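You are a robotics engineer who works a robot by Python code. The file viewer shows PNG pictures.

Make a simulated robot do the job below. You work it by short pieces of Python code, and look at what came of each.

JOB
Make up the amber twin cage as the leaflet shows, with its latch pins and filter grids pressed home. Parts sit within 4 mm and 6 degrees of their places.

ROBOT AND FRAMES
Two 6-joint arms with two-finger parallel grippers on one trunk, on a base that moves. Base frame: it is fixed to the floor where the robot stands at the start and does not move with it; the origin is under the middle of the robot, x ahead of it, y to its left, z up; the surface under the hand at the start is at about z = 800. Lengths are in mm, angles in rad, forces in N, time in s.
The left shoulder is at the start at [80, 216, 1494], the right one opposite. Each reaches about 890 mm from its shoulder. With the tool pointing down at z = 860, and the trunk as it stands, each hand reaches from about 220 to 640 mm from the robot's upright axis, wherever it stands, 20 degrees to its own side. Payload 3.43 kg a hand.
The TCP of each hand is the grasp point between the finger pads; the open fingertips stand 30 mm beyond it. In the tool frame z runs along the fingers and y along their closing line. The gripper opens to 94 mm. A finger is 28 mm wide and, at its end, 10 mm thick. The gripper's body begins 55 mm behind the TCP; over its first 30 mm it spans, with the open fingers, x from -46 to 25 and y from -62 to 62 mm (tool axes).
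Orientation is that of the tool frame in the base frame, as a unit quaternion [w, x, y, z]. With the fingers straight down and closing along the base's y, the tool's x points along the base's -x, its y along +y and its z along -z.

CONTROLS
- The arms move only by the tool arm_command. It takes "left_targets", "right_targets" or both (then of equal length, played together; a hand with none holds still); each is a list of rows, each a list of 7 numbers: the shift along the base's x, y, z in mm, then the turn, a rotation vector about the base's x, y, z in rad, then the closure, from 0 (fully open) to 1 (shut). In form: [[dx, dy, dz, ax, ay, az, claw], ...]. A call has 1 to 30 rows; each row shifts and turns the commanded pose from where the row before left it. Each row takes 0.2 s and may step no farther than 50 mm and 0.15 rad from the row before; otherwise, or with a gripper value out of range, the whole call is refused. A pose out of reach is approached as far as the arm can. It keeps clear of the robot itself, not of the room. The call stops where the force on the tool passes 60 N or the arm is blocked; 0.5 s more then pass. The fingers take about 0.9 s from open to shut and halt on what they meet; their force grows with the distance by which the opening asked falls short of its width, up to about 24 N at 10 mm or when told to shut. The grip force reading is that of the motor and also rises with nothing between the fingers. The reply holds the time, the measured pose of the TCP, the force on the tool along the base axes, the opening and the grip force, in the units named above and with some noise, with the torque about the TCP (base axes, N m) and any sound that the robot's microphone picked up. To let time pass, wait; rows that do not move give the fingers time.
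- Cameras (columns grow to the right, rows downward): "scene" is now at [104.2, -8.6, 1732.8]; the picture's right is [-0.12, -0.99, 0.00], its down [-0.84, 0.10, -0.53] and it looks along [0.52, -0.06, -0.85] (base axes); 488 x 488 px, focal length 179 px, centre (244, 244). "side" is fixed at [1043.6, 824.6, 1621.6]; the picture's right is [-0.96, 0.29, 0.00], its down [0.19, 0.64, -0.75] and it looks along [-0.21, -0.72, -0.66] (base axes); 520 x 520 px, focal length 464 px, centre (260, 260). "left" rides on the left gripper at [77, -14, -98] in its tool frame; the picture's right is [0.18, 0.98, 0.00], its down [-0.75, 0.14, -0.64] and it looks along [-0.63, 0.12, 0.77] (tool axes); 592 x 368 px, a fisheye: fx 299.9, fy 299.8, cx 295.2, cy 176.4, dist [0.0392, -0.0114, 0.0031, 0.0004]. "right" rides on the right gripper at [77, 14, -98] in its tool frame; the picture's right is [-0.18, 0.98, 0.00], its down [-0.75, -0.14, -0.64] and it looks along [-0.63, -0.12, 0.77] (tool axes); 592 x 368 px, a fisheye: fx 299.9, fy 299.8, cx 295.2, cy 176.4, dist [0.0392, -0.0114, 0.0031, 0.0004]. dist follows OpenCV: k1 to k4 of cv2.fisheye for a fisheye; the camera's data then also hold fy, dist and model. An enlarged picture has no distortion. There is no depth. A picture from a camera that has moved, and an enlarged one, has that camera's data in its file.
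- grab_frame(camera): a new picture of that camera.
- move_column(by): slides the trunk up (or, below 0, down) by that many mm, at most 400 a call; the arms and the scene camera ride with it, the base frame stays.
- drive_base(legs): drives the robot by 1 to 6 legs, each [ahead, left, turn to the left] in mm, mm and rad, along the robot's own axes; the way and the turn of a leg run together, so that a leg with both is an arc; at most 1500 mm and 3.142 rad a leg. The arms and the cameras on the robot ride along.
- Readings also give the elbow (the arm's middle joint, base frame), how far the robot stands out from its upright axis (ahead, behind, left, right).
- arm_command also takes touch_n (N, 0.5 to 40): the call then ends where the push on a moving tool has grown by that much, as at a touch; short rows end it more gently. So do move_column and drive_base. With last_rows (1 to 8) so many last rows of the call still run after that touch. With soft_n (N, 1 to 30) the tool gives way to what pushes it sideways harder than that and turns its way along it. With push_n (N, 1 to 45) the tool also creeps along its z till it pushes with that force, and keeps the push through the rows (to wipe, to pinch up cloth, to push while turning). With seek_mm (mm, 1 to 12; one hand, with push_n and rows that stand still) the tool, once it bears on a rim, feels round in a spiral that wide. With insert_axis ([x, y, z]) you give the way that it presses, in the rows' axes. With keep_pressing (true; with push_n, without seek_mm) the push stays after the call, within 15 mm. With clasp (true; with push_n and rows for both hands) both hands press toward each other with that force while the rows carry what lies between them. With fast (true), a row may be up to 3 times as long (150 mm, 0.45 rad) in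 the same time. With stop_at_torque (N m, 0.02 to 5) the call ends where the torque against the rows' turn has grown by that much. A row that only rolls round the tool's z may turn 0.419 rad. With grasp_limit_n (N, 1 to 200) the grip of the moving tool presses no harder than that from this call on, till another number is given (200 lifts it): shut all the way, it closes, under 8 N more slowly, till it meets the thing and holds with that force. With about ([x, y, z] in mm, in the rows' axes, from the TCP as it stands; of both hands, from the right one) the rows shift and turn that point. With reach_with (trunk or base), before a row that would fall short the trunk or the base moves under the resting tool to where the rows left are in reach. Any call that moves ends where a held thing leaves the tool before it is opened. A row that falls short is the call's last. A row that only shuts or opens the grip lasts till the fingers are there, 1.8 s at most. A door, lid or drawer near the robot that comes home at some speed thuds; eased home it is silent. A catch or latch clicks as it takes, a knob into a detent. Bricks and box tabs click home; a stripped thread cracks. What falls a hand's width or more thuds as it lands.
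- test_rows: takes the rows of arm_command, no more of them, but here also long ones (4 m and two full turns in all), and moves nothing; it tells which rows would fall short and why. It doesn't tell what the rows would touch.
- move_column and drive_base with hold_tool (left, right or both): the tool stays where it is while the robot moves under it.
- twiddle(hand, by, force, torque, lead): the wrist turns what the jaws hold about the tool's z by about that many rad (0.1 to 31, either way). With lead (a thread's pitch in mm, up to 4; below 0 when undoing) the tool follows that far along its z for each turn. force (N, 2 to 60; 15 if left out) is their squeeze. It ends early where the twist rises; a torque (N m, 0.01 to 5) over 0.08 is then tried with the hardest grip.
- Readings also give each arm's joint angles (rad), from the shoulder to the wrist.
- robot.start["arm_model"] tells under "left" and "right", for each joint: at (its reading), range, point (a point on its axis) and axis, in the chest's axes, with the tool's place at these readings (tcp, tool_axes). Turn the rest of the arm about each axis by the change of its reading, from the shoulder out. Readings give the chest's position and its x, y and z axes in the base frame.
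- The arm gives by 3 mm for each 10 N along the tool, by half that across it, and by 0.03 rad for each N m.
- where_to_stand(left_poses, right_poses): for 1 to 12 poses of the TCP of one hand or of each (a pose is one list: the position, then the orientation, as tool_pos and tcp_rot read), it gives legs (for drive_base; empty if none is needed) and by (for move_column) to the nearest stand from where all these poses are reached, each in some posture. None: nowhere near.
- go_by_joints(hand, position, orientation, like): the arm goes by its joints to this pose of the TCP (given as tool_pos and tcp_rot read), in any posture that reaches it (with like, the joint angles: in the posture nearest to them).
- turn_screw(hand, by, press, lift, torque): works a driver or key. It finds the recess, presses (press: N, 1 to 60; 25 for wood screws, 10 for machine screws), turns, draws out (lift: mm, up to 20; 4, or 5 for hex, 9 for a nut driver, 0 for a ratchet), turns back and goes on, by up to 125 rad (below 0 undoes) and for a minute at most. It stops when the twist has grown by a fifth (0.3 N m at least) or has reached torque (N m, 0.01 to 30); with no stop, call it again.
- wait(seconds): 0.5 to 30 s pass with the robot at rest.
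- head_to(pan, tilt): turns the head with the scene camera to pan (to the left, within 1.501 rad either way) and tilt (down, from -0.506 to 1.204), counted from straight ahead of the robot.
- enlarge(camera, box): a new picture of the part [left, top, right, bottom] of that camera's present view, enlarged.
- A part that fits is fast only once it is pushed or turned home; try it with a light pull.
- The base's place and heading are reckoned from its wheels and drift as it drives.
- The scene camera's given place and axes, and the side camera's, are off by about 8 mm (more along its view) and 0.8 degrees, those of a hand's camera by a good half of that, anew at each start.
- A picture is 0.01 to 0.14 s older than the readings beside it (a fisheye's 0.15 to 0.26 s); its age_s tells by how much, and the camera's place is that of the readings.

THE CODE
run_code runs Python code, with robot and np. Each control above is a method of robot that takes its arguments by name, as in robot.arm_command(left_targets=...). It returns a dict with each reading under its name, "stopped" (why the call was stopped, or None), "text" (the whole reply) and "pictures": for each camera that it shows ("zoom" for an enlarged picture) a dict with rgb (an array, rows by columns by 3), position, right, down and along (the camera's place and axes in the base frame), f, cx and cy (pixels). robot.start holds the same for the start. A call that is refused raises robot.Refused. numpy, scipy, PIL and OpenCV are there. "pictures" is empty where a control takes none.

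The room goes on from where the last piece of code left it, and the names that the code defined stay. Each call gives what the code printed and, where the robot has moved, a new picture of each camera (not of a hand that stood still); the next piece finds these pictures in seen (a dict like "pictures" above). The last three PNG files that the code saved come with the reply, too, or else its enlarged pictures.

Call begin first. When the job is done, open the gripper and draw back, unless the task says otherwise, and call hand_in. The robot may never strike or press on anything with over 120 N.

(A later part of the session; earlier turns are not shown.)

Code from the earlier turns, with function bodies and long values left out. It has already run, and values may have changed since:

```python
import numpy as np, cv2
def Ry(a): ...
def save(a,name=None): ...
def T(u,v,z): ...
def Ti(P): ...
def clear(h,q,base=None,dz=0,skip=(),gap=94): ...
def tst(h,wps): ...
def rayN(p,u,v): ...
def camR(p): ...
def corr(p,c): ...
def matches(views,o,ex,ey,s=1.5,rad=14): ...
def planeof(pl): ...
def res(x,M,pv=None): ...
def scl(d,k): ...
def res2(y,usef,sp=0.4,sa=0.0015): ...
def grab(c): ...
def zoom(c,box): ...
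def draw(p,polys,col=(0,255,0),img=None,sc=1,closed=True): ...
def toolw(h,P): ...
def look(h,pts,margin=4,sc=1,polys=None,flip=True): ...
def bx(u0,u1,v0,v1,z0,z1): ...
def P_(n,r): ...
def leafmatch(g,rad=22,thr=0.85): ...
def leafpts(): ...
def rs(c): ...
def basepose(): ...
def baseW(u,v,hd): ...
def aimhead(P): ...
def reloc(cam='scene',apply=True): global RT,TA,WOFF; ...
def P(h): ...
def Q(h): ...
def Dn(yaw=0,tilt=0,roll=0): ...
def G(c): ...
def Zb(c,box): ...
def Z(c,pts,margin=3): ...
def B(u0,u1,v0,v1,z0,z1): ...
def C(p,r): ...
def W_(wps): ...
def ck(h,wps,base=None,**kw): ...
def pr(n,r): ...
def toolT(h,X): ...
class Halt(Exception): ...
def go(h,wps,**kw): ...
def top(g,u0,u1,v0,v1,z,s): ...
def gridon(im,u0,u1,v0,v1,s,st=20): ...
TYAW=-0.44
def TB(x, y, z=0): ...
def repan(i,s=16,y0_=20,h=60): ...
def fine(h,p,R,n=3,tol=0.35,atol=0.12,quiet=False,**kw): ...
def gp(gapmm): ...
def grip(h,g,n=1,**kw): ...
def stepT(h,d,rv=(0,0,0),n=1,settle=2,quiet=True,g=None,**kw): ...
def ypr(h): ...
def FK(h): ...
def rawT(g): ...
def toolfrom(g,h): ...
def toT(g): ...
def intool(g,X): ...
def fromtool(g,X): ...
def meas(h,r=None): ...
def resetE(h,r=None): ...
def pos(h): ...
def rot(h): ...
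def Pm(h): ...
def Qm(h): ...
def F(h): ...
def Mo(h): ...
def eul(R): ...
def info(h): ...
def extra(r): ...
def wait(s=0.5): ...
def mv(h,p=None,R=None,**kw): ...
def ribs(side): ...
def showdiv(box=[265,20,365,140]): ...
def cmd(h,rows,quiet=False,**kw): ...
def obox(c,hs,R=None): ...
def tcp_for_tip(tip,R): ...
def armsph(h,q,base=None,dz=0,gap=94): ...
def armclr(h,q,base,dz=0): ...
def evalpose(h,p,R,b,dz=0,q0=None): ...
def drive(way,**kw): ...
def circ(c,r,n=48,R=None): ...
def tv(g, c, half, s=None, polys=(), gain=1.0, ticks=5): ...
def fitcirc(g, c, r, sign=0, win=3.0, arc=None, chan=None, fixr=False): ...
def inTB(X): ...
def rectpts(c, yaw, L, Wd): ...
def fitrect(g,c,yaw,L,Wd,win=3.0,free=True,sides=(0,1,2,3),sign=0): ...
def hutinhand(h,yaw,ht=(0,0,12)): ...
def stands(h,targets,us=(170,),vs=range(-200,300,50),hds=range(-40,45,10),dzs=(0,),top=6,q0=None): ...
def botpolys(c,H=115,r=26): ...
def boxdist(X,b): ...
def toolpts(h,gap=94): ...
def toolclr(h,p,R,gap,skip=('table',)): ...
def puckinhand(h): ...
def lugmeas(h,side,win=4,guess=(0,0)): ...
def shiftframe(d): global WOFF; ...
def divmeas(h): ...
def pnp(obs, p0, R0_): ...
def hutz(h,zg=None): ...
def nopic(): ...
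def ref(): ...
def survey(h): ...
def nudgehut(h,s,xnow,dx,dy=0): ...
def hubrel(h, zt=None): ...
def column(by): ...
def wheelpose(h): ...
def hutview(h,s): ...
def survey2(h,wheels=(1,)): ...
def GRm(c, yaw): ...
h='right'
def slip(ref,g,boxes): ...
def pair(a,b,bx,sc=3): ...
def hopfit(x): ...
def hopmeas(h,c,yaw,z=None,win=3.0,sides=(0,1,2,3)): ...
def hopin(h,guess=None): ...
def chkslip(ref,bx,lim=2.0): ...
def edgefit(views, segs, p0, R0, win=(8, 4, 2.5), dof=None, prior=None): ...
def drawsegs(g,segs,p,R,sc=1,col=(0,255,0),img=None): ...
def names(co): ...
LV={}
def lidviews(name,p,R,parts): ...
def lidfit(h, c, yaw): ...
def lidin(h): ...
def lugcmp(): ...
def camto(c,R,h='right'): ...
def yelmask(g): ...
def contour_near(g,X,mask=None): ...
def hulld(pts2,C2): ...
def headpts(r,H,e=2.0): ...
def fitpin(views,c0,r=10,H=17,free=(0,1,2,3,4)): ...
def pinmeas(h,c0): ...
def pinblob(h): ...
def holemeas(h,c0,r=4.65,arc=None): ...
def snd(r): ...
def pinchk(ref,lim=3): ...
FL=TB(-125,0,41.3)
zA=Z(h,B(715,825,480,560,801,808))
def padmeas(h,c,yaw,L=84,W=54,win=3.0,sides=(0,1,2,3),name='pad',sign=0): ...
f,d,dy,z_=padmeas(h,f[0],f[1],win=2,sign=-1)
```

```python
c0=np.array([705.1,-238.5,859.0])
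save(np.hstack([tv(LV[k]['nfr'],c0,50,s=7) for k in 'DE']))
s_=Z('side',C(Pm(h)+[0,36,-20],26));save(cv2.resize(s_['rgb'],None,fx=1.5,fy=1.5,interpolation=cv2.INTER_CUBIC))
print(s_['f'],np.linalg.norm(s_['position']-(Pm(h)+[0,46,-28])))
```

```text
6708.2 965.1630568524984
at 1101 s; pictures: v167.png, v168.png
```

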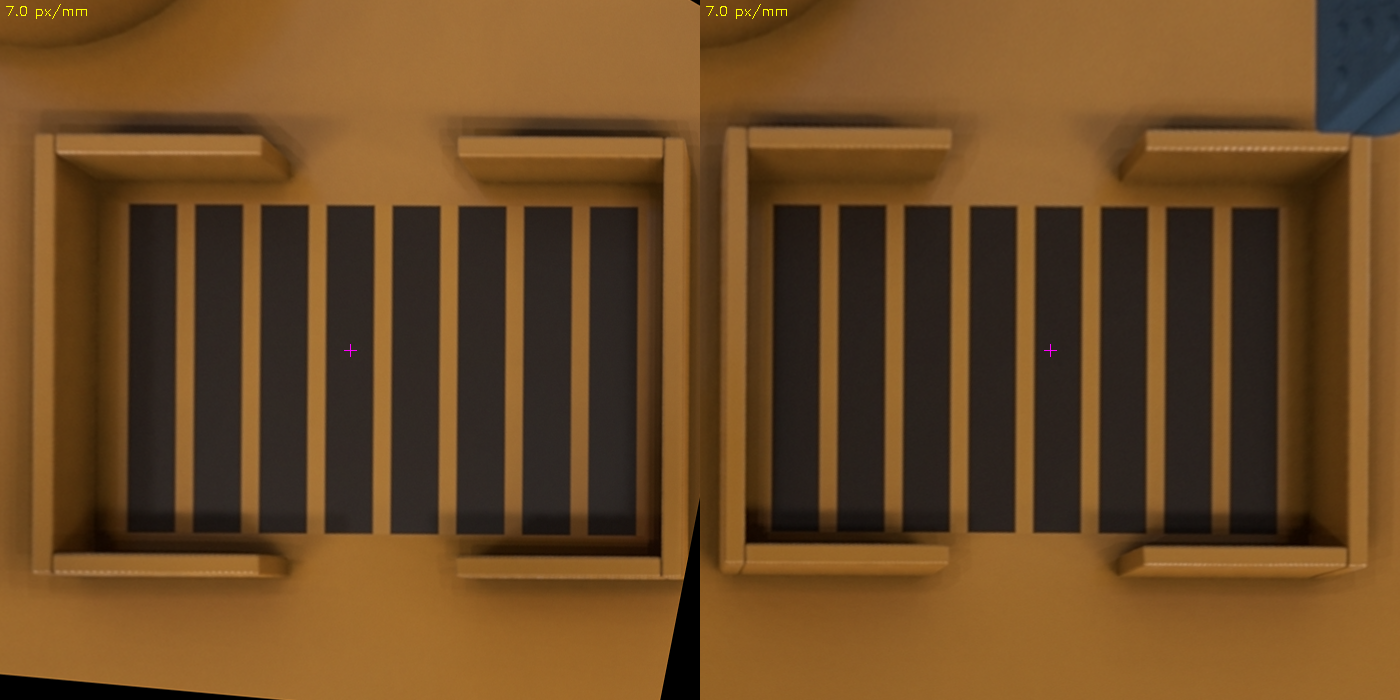

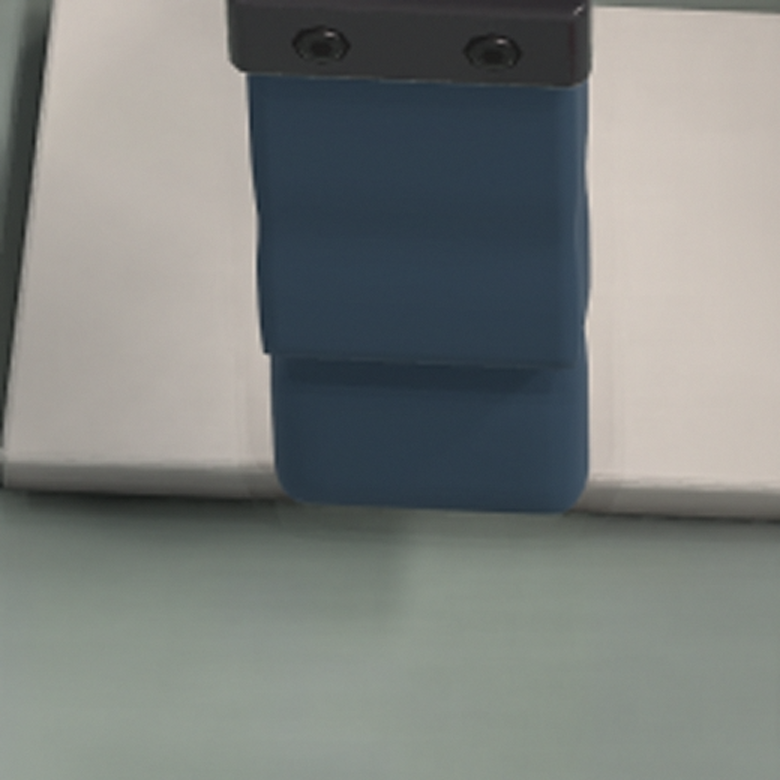

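```python
LEAN=-8
pc=f[0].copy();pyaw=f[1]
tp0=z_['tool'][0];off=P(h)-tp0
go(h,[((pc[0]+0.2+off[0],pc[1]+off[1],842),Dn(pyaw,LEAN))],gap=72,verbose=True,skip=('table',))
grip(h,gp(64))
f,d,dy,z_=padmeas(h,pc,pyaw,win=2,sign=-1)
stepT(h,(d[0]+0.2,d[1],0),rv=(0,0,dy))
r=stepT(h,(0,0,-12),n=12,touch_n=2.5,quiet=False)
f,d,dy,z_=padmeas(h,f[0],f[1],win=2,sign=-1)
s_=Z('side',C(Pm(h)+[0,20,-25],50));save(np.hstack([z_['rgb'],cv2.resize(s_['rgb'],(592,592))]))
```

```text
[770. 521. 842.] err 0.0 mar 0.29 [ 0.24  0.68  0.    0.32  0.09 -1.12  0.6 ] clr (78, 'leaf', 'fore')
right cmd [770.5 520.8 842.3] meas [771.1 520.1 843.1] ypr [-0.9  8.1 -0. ] F [ 0.5  0.5 -0.1] M [-0.02  0.02  0.04] gap 71.8 gf 0.0 t 1102.1
right cmd [770.5 520.8 842.3] meas [771.2 520.3 842.9] ypr [-0.8  8.1 -0. ] F [0.4 1.2 0.8] M [-0.04  0.01  0.01] gap 64.0 gf 0.2 t 1102.6
pad [769.33 521.01 806.5 ] yaw -0.93 L 83.8 W 55.9 q 0.98 | -TCP [ -1.89   0.7  -36.31] dyaw -0.12
  | right hand out of reach, approached as far as the arm can: row 8 (row 8: the arm is stretched; short by 3.0 mm and 0.0 rad)
STOPPED: reach
right cmd [767.  521.2 835.9] meas [767.  521.2 835.9] ypr [-0.9  8.1 -0. ] F [-0.2 -0.1 -0.3] M [-0.03 -0.02 -0.04] gap 64.0 gf 0.1 t 1105.1
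pad [769.46 522.01 806.5 ] yaw -1.11 L 85.1 W 55.3 q 1.00 | -TCP [  3.04   0.64 -29.03] dyaw -0.20
at 1105 s; pictures: scene, right, side, v169.png
```

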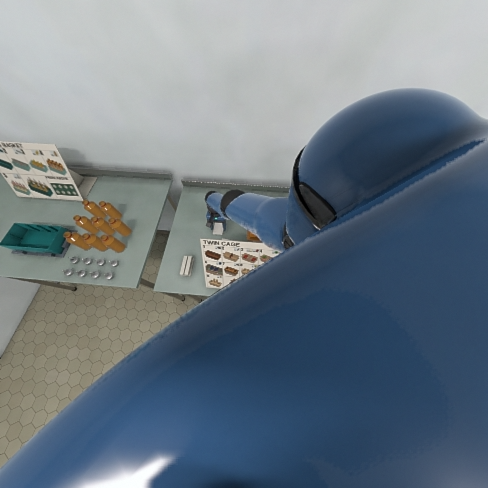

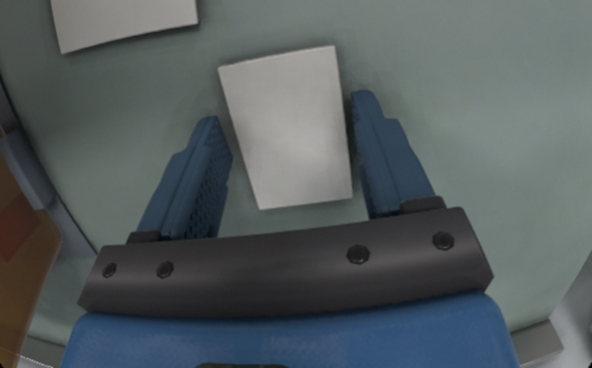

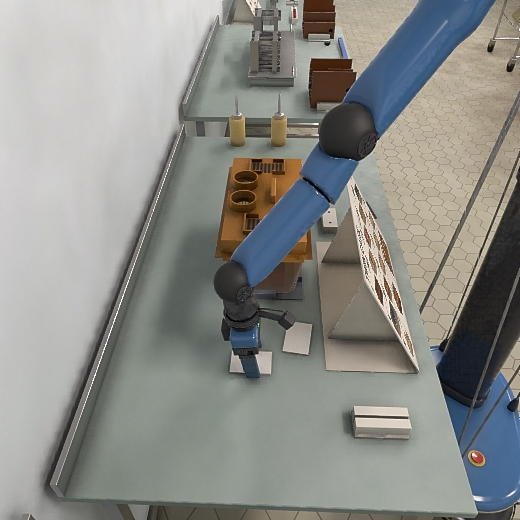

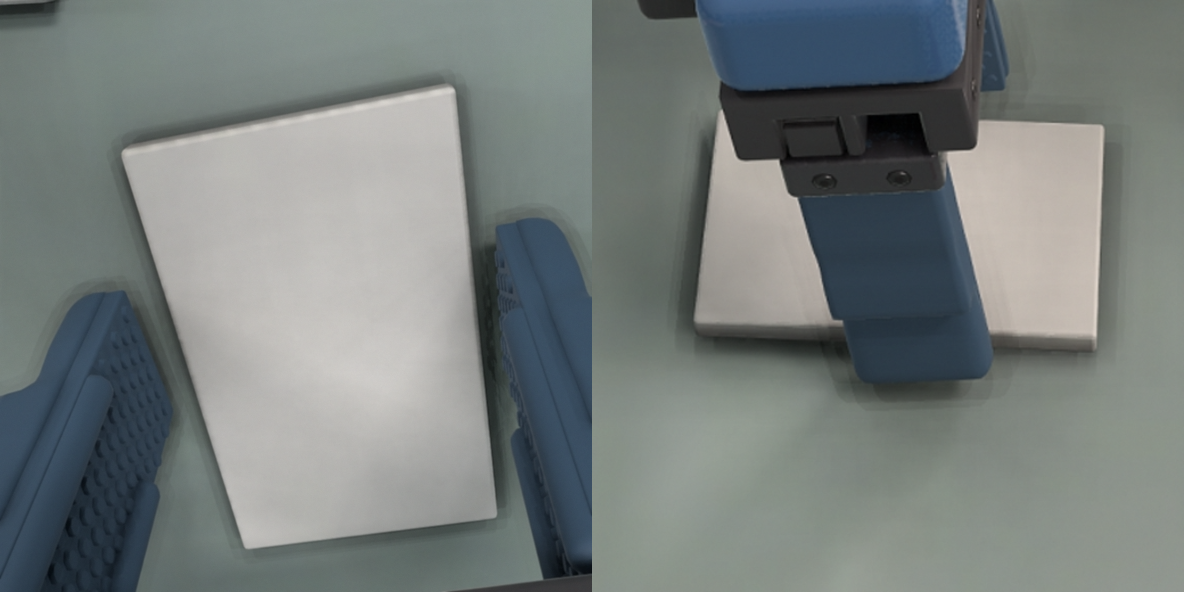

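```python
print(ck(h,[((769.5,521.5,845),Dn(pyaw,LEAN)),((769.5,521.5,832),Dn(pyaw,LEAN)),((769.5,521.5,890),Dn(pyaw,LEAN))],gap=64,skip=('table',),dz=-18))
stepT(h,(2.5,0.5,28),n=3,quiet=False)
column(-18)
f,d,dy,z_=padmeas(h,f[0],f[1],win=2,sign=-1)
stepT(h,(d[0]+0.2,d[1],-6),rv=(0,0,dy),n=2)
r=stepT(h,(0,0,-10),n=10,touch_n=2.5,quiet=False)
f,d,dy,z_=padmeas(h,f[0],f[1],win=2,sign=-1)
s_=Z('side',C(Pm(h)+[0,20,-25],50));save(np.hstack([z_['rgb'],cv2.resize(s_['rgb'],(592,592))]))
```

```text
[769. 521. 845.] err 0.0 mar 0.62 [ 0.24  0.55  0.    0.65  0.09 -1.32  0.62] clr (41, 'leaf', 'fore')
[769. 521. 832.] err 0.0 mar 0.48 [ 0.24  0.6   0.    0.51  0.09 -1.23  0.61] clr (48, 'leaf', 'fore')
[769. 521. 890.] err 0.0 mar 0.48 [ 0.24  0.47  0.    0.94  0.08 -1.53  0.64] clr (35, 'leaf', 'fore')
True
right cmd [769.1 521.8 864.2] meas [768.7 521.9 864.5] ypr [-1.5  8.  -0. ] F [ 0.6 -0.   0. ] M [-0.02  0.02 -0.05] gap 64.0 gf 0.2 t 1106.3
chest z 1485.9 [-817.0, 23.0]
pad [770.58 520.17 806.5 ] yaw -1.09 L 85.6 W 55.6 q 1.00 | -TCP [  1.81  -0.38 -39.95] dyaw 0.31
right cmd [770.2 520.7 831.5] meas [771.7 523.3 831.7] ypr [-0.8  8.   0.1] F [0.9 1.3 1. ] M [-0.08 -0.01  0.01] gap 64.0 gf 0.0 t 1110.7
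pad [769.91 522.62 806.5 ] yaw -0.95 L 84.0 W 55.7 q 0.98 | -TCP [ -1.51  -1.   -25.26] dyaw -0.18
at 1111 s; pictures: scene, right, left, side, v170.png
```

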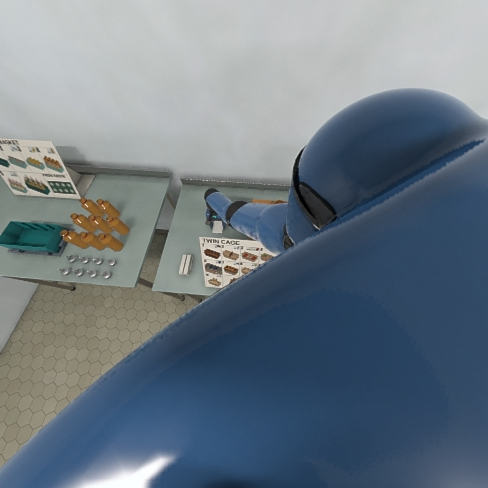

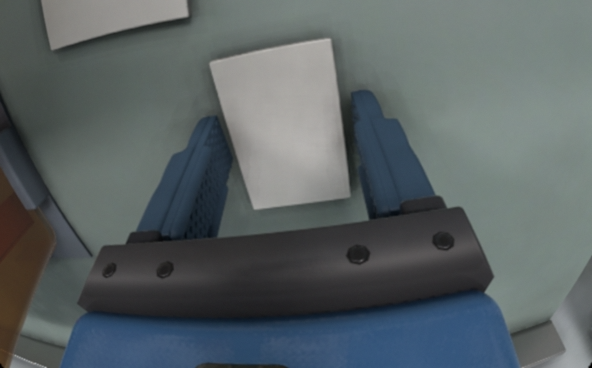

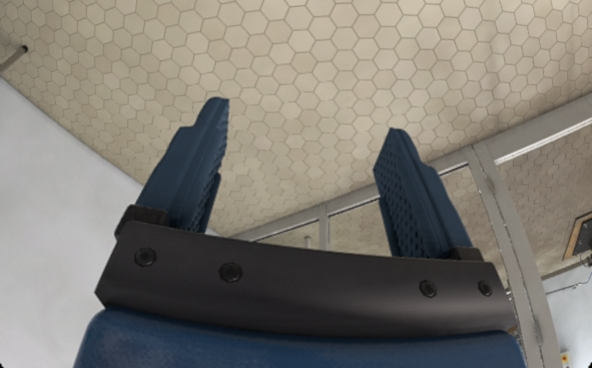

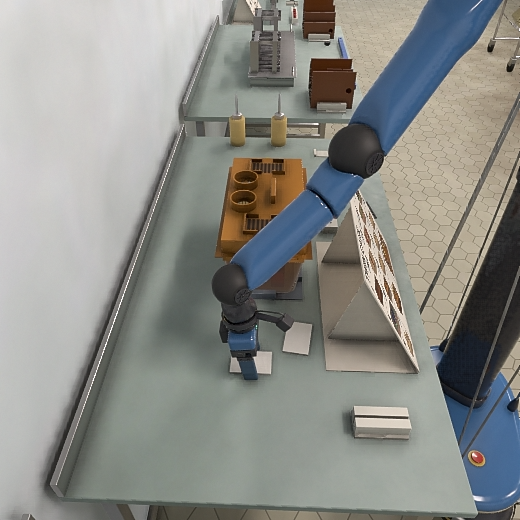

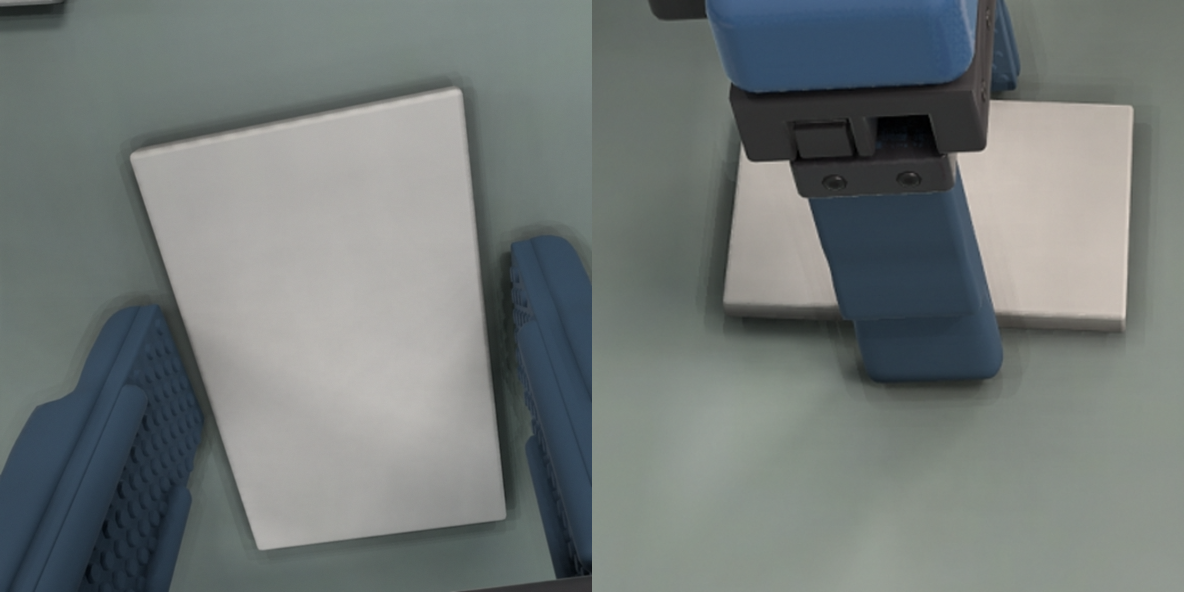

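```python
def wf(t=0.6):
    wait(t);return F(h)
for i in range(4):
    f_=wf();print(P(h).round(1),Pm(h).round(1),f_.round(1),Mo(h).round(2))
    if f_[2]>2.0: break
    stepT(h,(0,0,-0.7))
zc=P(h)[2]+f_[2]*0.3;print('contact at cmd z',zc)
stepT(h,(0,0,zc+1.5-P(h)[2]));stepT(h,(-1.5,-1.0,0));stepT(h,(0,0,-1.1));print(wf().round(1),P(h).round(1),Pm(h).round(1))
f,d,dy,z_=padmeas(h,f[0],f[1],win=2,sign=-1)
grip(h,gp(57.5));grip(h,1.0,2)
padref=G(h)
stepT(h,(0,0,6),n=4,quiet=False);wait(0.6)
s_=Z('side',C(Pm(h)+[0,20,-25],50));g=G(h);save(np.hstack([padref['rgb'],g['rgb']]));save(s_['rgb'])
```

```text
[770.2 520.7 831.5] [771.7 523.3 831.7] [-0.1 -0.3  1.4] [-0.05 -0.01 -0.02]
[770.2 520.7 830.8] [771.7 523.1 831.7] [-2.   1.9  5.5] [-0.04 -0.   -0.01]
contact at cmd z 832.4041696740885
[ 0.3  0.1 -0.1] [768.7 520.2 832.3] [768.9 521.7 832.3]
pad [769.84 522.39 806.5 ] yaw -1.06 L 85.4 W 55.5 q 1.00 | -TCP [  1.15   0.5  -25.7 ] dyaw -0.21
right cmd [768.7 520.2 832.3] meas [769.  522.  832.4] ypr [-0.8  8.1  0. ] F [-0.5 -0.3  0. ] M [ 0.01  0.   -0.03] gap 57.9 gf 0.0 t 1116.4
right cmd [768.7 520.2 832.3] meas [769.2 522.2 831.8] ypr [-0.8  8.1  0. ] F [ 0.7 -0.2  0.1] M [-0.03  0.01 -0.03] gap 55.1 gf 23.8 t 1117.6
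right cmd [768.7 520.2 838.3] meas [768.6 519.6 836.9] ypr [-0.9  8.2 -0. ] F [ 0.4 -0.2 -0.6] M [ 0.01  0.   -0.01] gap 55.1 gf 24.2 t 1118.9
at 1120 s; pictures: scene, right, side, v171.png, v172.png
```

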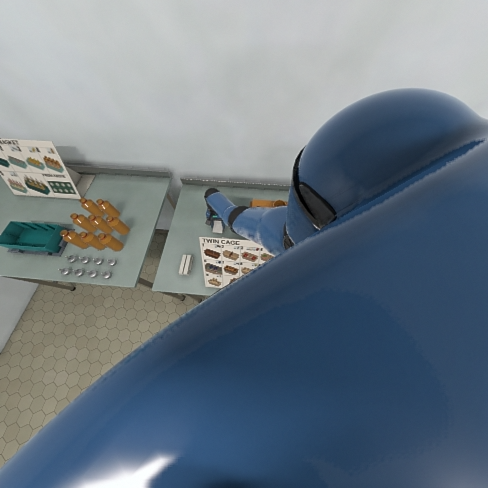

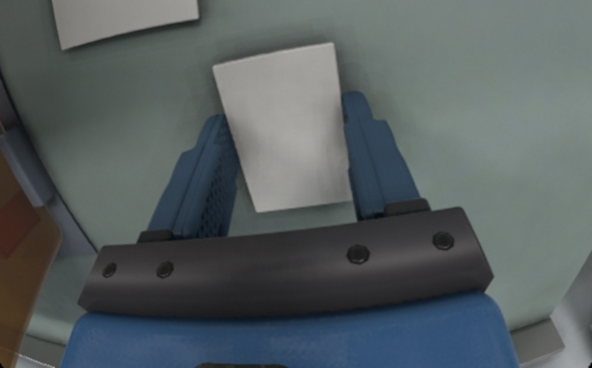

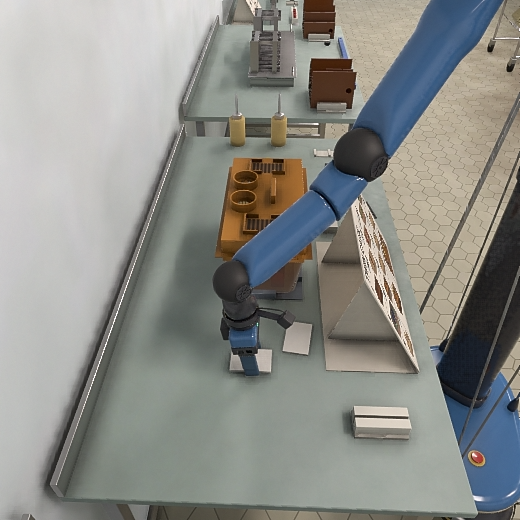

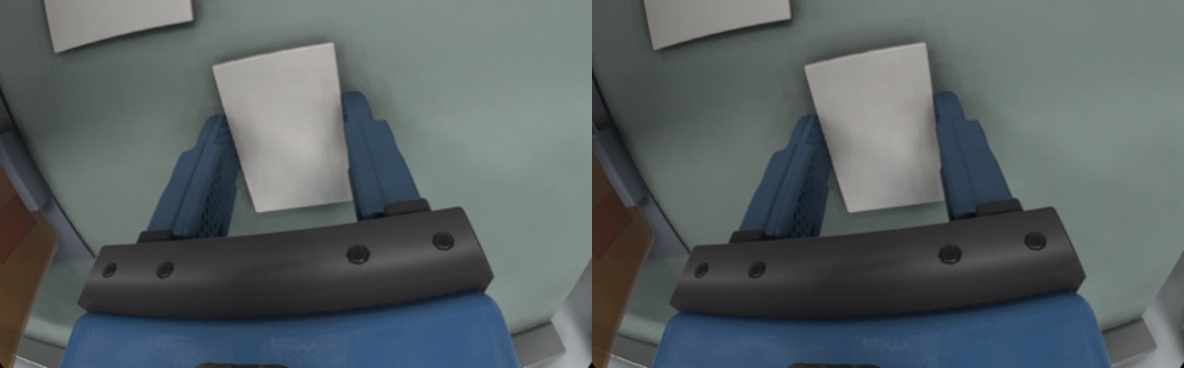

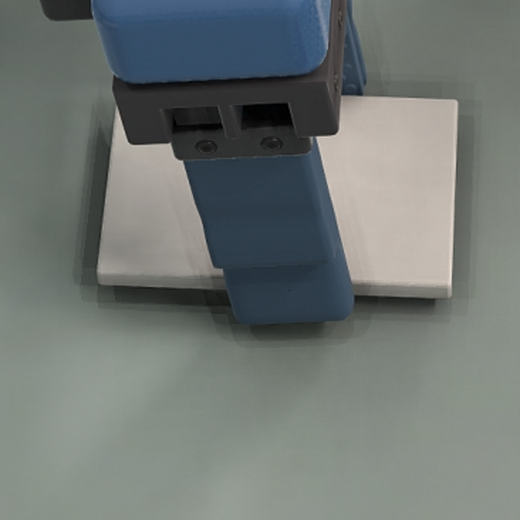

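```python
PDB=[(205,55,235,85),(315,35,345,62),(245,195,275,220)]
def padin(h,guess):
    g=G(h);tp,tR=g['tool'];c0=tp+guess;f,d,dy,z_=padmeas(h,c0,eul(tR)[0],L=85,W=55.3,win=2.5,sides=(0,1,2,3),sign=-1);return f,d,dy,z_
PIN_=np.array([1.15,0,-25.5]);_=padin(h,PIN_)
for zt in(855,885,915):
    go(h,[((772,523,zt),Dn(pyaw,LEAN))],gap=55,step=10,verbose=False,quiet=True,skip=('table',));chkslip(padref,PDB,3)
column(18);chkslip(padref,PDB,3)
print(ck(h,[((785,540,980),Dn(TYAW,LEAN)),((800,560,1046),Dn(TYAW,LEAN))],gap=55))
for b in[(168,0,50),(168,-40,50)]:
    for z in(1046,1018): print(b,z,evalpose(h,(FL[0],FL[1],z),Dn(TYAW,LEAN),b)[1:])
```

```text
pad [770.07 519.5  811.36] yaw -1.05 L 86.5 W 55.3 q 0.89 | -TCP [  1.29  -0.4  -25.5 ] dyaw -0.17
z 854 [(-0.25, -0.5, 0.99), (0.0, -0.75, 1.0), (0.0, 0.0, 1.0)]
z 883 [(-0.5, -0.75, 0.98), (0.0, -0.75, 0.98), (-0.25, 0.0, 0.99)]
z 915 [(-0.5, -0.75, 0.98), (0.0, -0.75, 0.98), (-0.25, 0.0, 0.99)]
chest z 1503.4 [-835.0, 5.0]
z 933 [(-0.5, -0.75, 0.97), (-0.25, -0.75, 0.97), (-0.25, 0.0, 0.99)]
[785. 540. 980.] err 0.0 mar 0.28 [ 0.23  0.51  0.    1.1   0.09 -1.73  0.66] clr (66, 'leaf', 'fore')
[ 800.  560. 1046.] err 0.0 mar 0.13 [ 0.22  0.6   0.    1.17  0.09 -1.87  0.68] clr (87, 'leaf', 'fore')
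True
(168, 0, 50) 1046 (5.212356938999023e-13, 0.09387005005762172, 89.22804416200026)
(168, 0, 50) 1018 (4.4350839949022176e-13, 0.176340701811166, 81.94356733289897)
(168, -40, 50) 1046 (3.088573199487206e-13, 0.1635678147326145, 107.27007246567501)
(168, -40, 50) 1018 (2.675166275624841e-13, 0.24941788510552576, 99.94356413170743)
at 1124 s; pictures: scene, right, left, side, 2642_zoom.png
```

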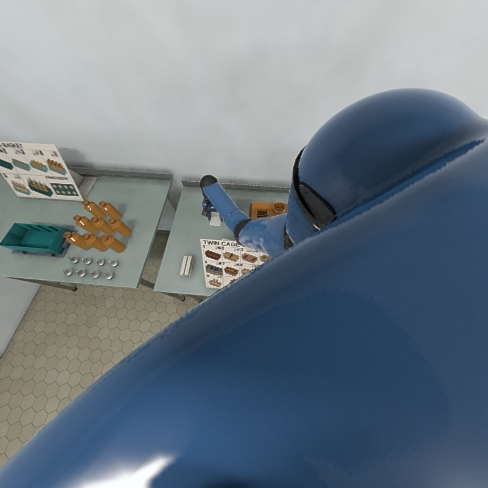

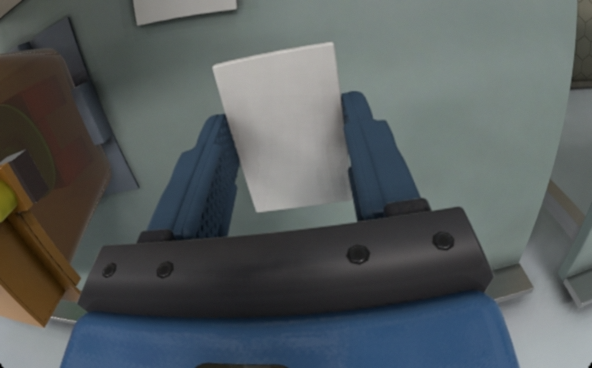

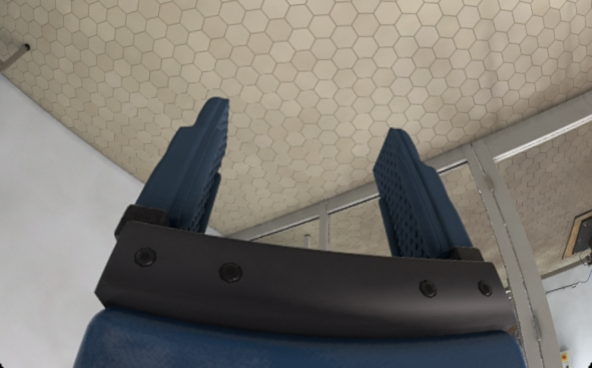

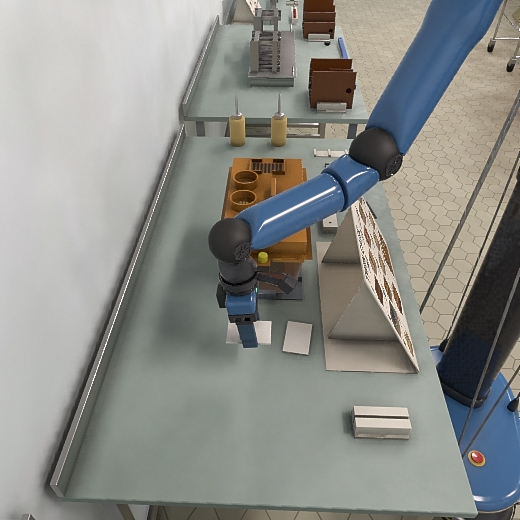

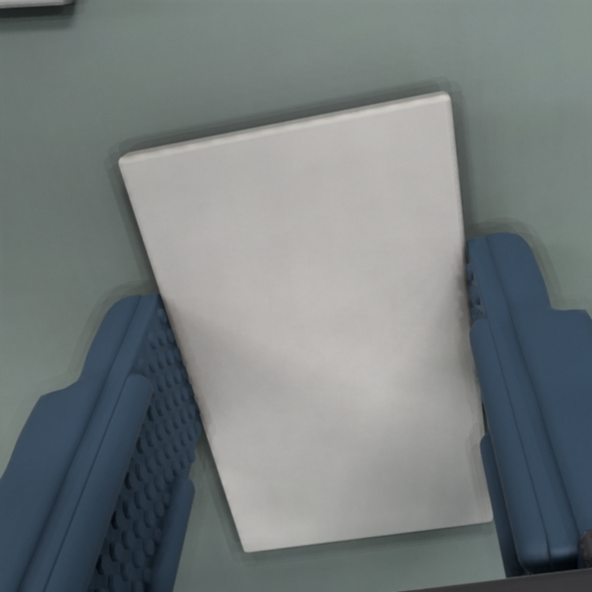

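```python
for p_ in[(772,535,965),(768,560,1000),(760,600,1030),(758,605,1050)]:
    go(h,[(p_,Dn(TYAW,LEAN))],gap=55,step=12,verbose=False,quiet=True);chkslip(padref,PDB,3)
b=basepose();drive([(168,b[1]-320,b[2])],mind=18);chkslip(padref,PDB,4)
aimhead(T(490,330,930));reloc();print(P(h))
```

```text
z 966 [(-0.5, -0.75, 0.97), (-0.25, -0.75, 0.97), (-0.25, 0.0, 0.99)]
z 1002 [(-0.5, -0.75, 0.96), (-0.25, -0.75, 0.97), (-0.25, 0.0, 0.99)]
z 1030 [(-0.5, -0.75, 0.96), (-0.25, -0.75, 0.96), (-0.25, 0.0, 0.99)]
z 1050 [(-0.5, -0.75, 0.96), (0.0, -1.0, 0.96), (0.0, 0.0, 0.99)]
legs [[-249.34, -200.69, 0.0]] clear (21, 'sockL', 'finger', 'right')
stopped: None base [168.8 -21.1  49.8]
z 1049 [(-0.5, -0.75, 0.96), (0.5, -1.0, 0.98), (0.0, 0.0, 0.99)]
reloc n 120 shift [ 1.7 -1.7] deg 0.03 res 0.05
base [167.  -19.6  49.8]
[ 755.817  290.462 1048.698]
at 1135 s; pictures: scene, right, left, side, 2684_zoom.png
```

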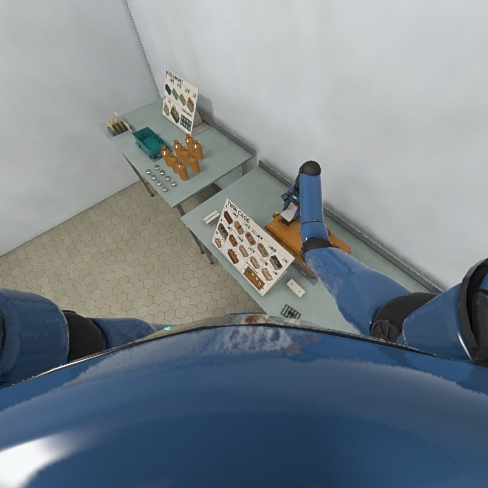

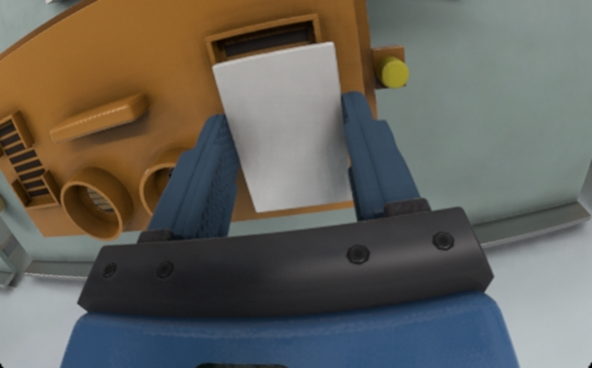

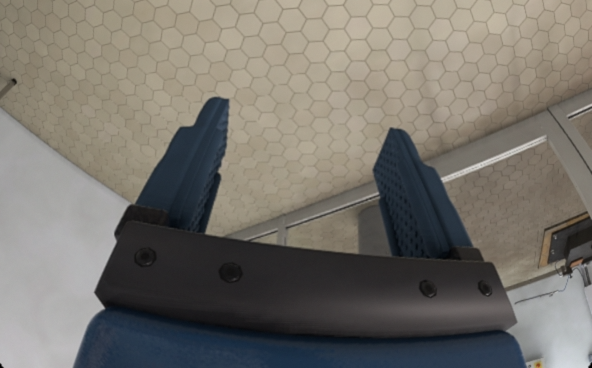

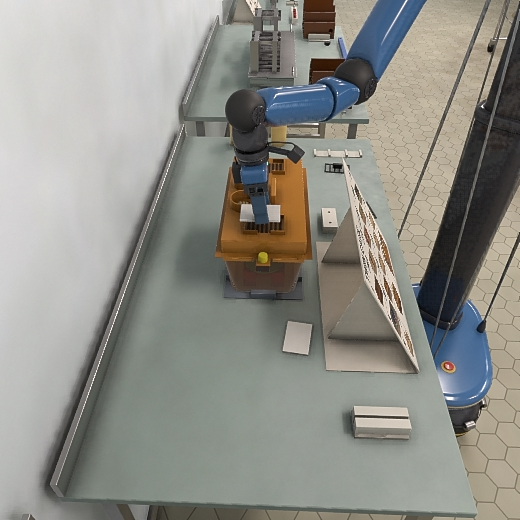

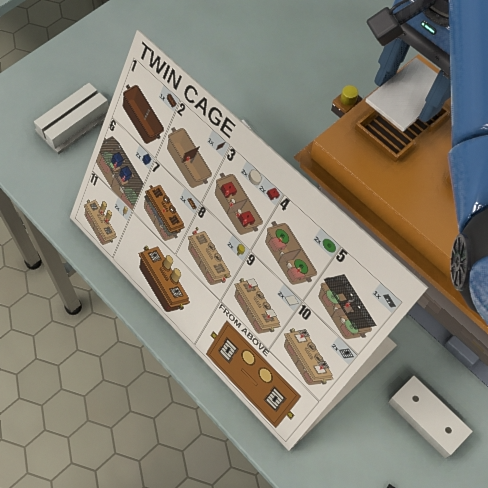

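```python
go(h,[((800,300,1046),Dn(TYAW,LEAN))],gap=55,step=12,verbose=False,mind=10)
cF=np.array([FL[0]-0.8,FL[1],991.0]);z_=Z(h,np.array(rectpts(cF,TYAW,110,80)))
save(tv(z_,cF,55,s=7,polys=[rectpts(cF,TYAW,86.3,57),rectpts(cF,TYAW,92.3,63)]))
fP,d,dy,zp=padin(h,np.array([1.15,0,-25.5]))
s_=Z('side',C(Pm(h)+[0,0,-25],55));save(cv2.resize(s_['rgb'],None,fx=1.5,fy=1.5,interpolation=cv2.INTER_CUBIC))
```

```text
right cmd [ 800.5  298.9 1046. ] meas [ 800.9  297.9 1046.1] ypr [-0.3  8.   0.1] F [ 0.1 -1.  -0.5] M [-0.02  0.04 -0.01] gap 55.1 gf 23.9 t 1136.2
pad [ 802.3   297.4  1020.44] yaw -0.53 L 86.5 W 55.2 q 0.95 | -TCP [  1.36  -0.38 -25.5 ] dyaw -0.22
at 1136 s; pictures: scene, right, side, v173.png, v174.png
```

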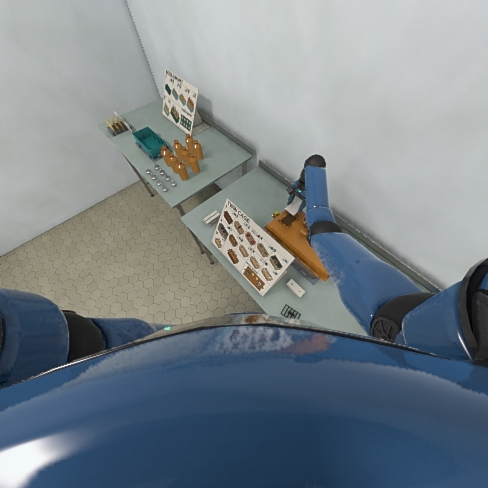

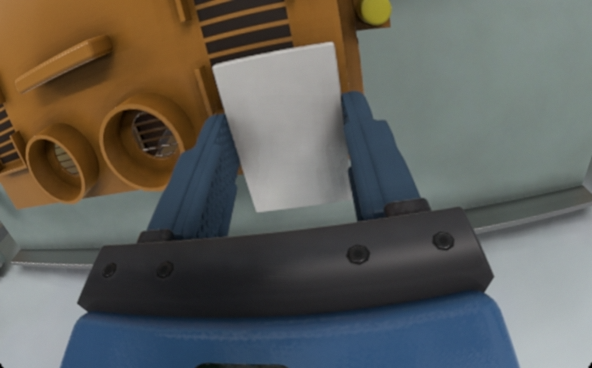

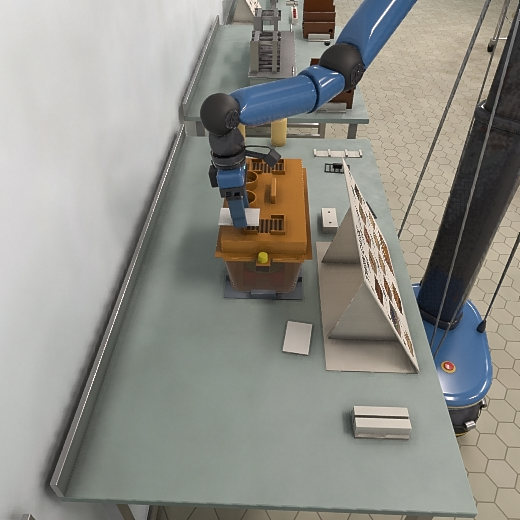

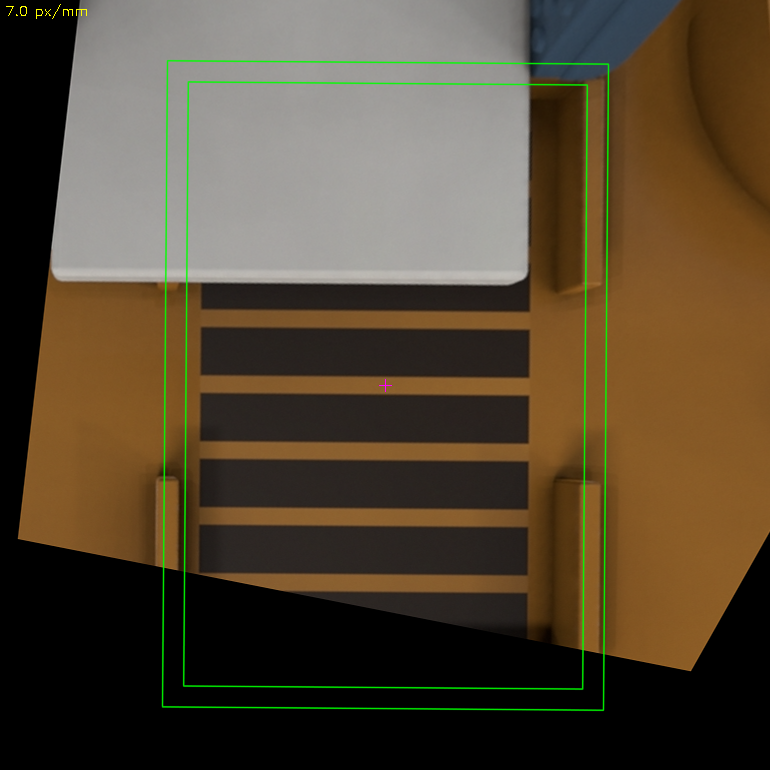

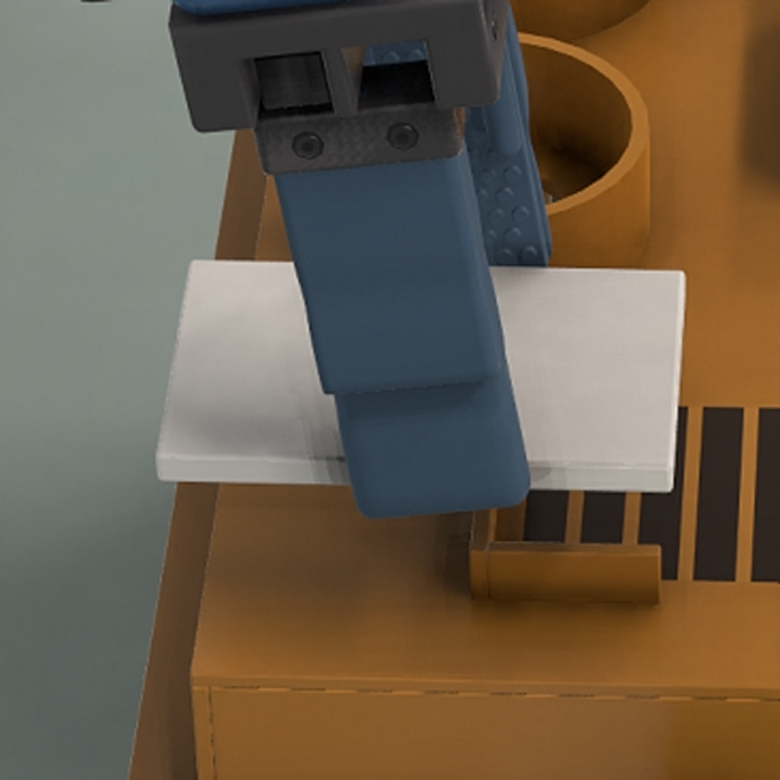

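```python
tp=zp['tool'][0];tgt=np.array([748.8-1.3,281.1+0.4]);dxy=tgt-tp[:2]
stepT(h,(dxy[0],dxy[1],-6),n=5)
r=stepT(h,(0,0,-13),n=5,touch_n=2.5,quiet=False)
def padview(cF):
    z_=Z(h,np.array(rectpts(cF,TYAW,112,84)));tp=z_['tool'][0];print('tool',tp.round(2),eul(z_['tool'][1]).round(2))
    s_=Z('side',C(cF+[0,0,3],52))
    return np.hstack([tv(z_,cF,55,s=7),cv2.resize(s_['rgb'],(770,770),interpolation=cv2.INTER_CUBIC)]),z_
cF=np.array([748.8,281.1,991.0])
im,z_=padview(cF);save(im)
```

```text
right cmd [ 746.3  282.  1027.8] meas [ 745.4  281.5 1028. ] ypr [-0.3  8.1 -0. ] F [-0.3  0.5 -0.2] M [-0.   -0.03 -0.03] gap 55.1 gf 23.5 t 1139.4
tool [ 745.14  281.38 1028.28] [-0.28  8.1  -0.01]
at 1139 s; pictures: scene, right, side, v175.png
```

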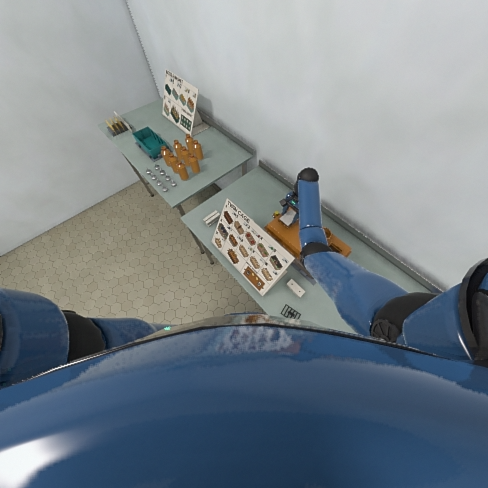

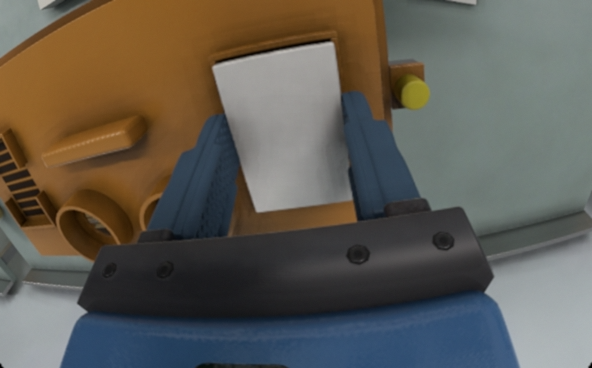

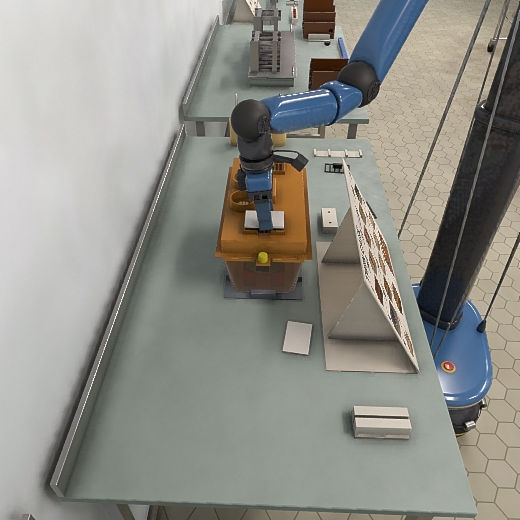

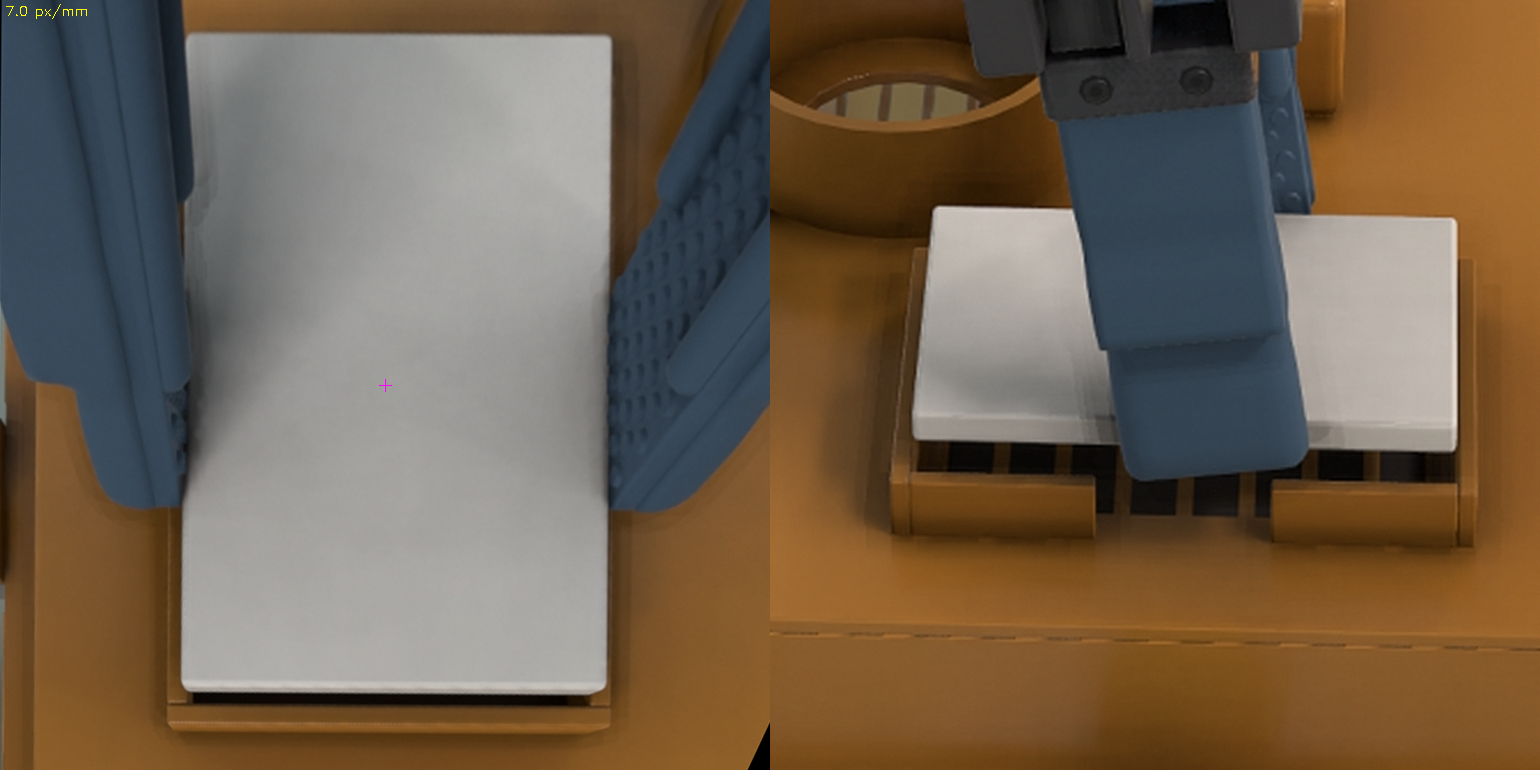

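```python
stepT(h,(-0.4,-0.6,0))
for i in range(12):
    r=stepT(h,(0,0,-1.0),n=1,settle=3)
    print(i,P(h).round(1),Pm(h).round(1),F(h).round(1),Mo(h).round(2),slip(padref,G(h),PDB))
    if r['stopped'] or F(h)[2]>1.6: break
im,z_=padview(cF);save(im)
```

```text
0 [ 745.9  281.4 1026.8] [ 746.1  280.7 1025.7] [-0.4  0.3  0.1] [ 0.02 -0.02  0.01] [(-0.5, -0.25, 0.99), (0.5, -0.5, 0.98), (0.0, 0.25, 1.0)]
1 [ 745.9  281.4 1025.8] [ 746.1  281.3 1025.2] [0.2 0.1 0.2] [-0.04  0.02  0.02] [(-0.5, -0.25, 0.99), (0.5, -0.5, 0.99), (0.0, 0.25, 1.0)]
2 [ 745.9  281.4 1024.8] [ 745.3  281.5 1024.2] [-0.7 -0.3 -0.2] [ 0.01  0.   -0.01] [(-0.5, -0.25, 0.99), (0.5, -0.75, 0.98), (0.0, 0.25, 0.99)]
3 [ 745.9  281.4 1023.8] [ 744.9  281.3 1022.5] [0.2 0.2 0.3] [-0.01 -0.   -0.05] [(-0.25, -0.25, 0.98), (0.5, -0.75, 0.98), (0.0, 0.25, 0.99)]
4 [ 745.9  281.4 1022.8] [ 744.9  281.3 1022.6] [-0.7 -0.   0.4] [ 0.04  0.02 -0.03] [(-0.25, -0.5, 0.98), (0.5, -0.75, 0.98), (-0.25, 0.25, 0.99)]
5 [ 745.9  281.4 1021.8] [ 744.3  281.7 1022.4] [-0.  -0.2  2.5] [-0.    0.07  0.04] [(-0.25, -0.5, 0.98), (0.5, -0.75, 0.98), (0.0, 0.25, 0.99)]
tool [ 744.12  281.71 1022.05] [-0.22  8.2   0.12]
at 1146 s; pictures: scene, right, side, v176.png
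```

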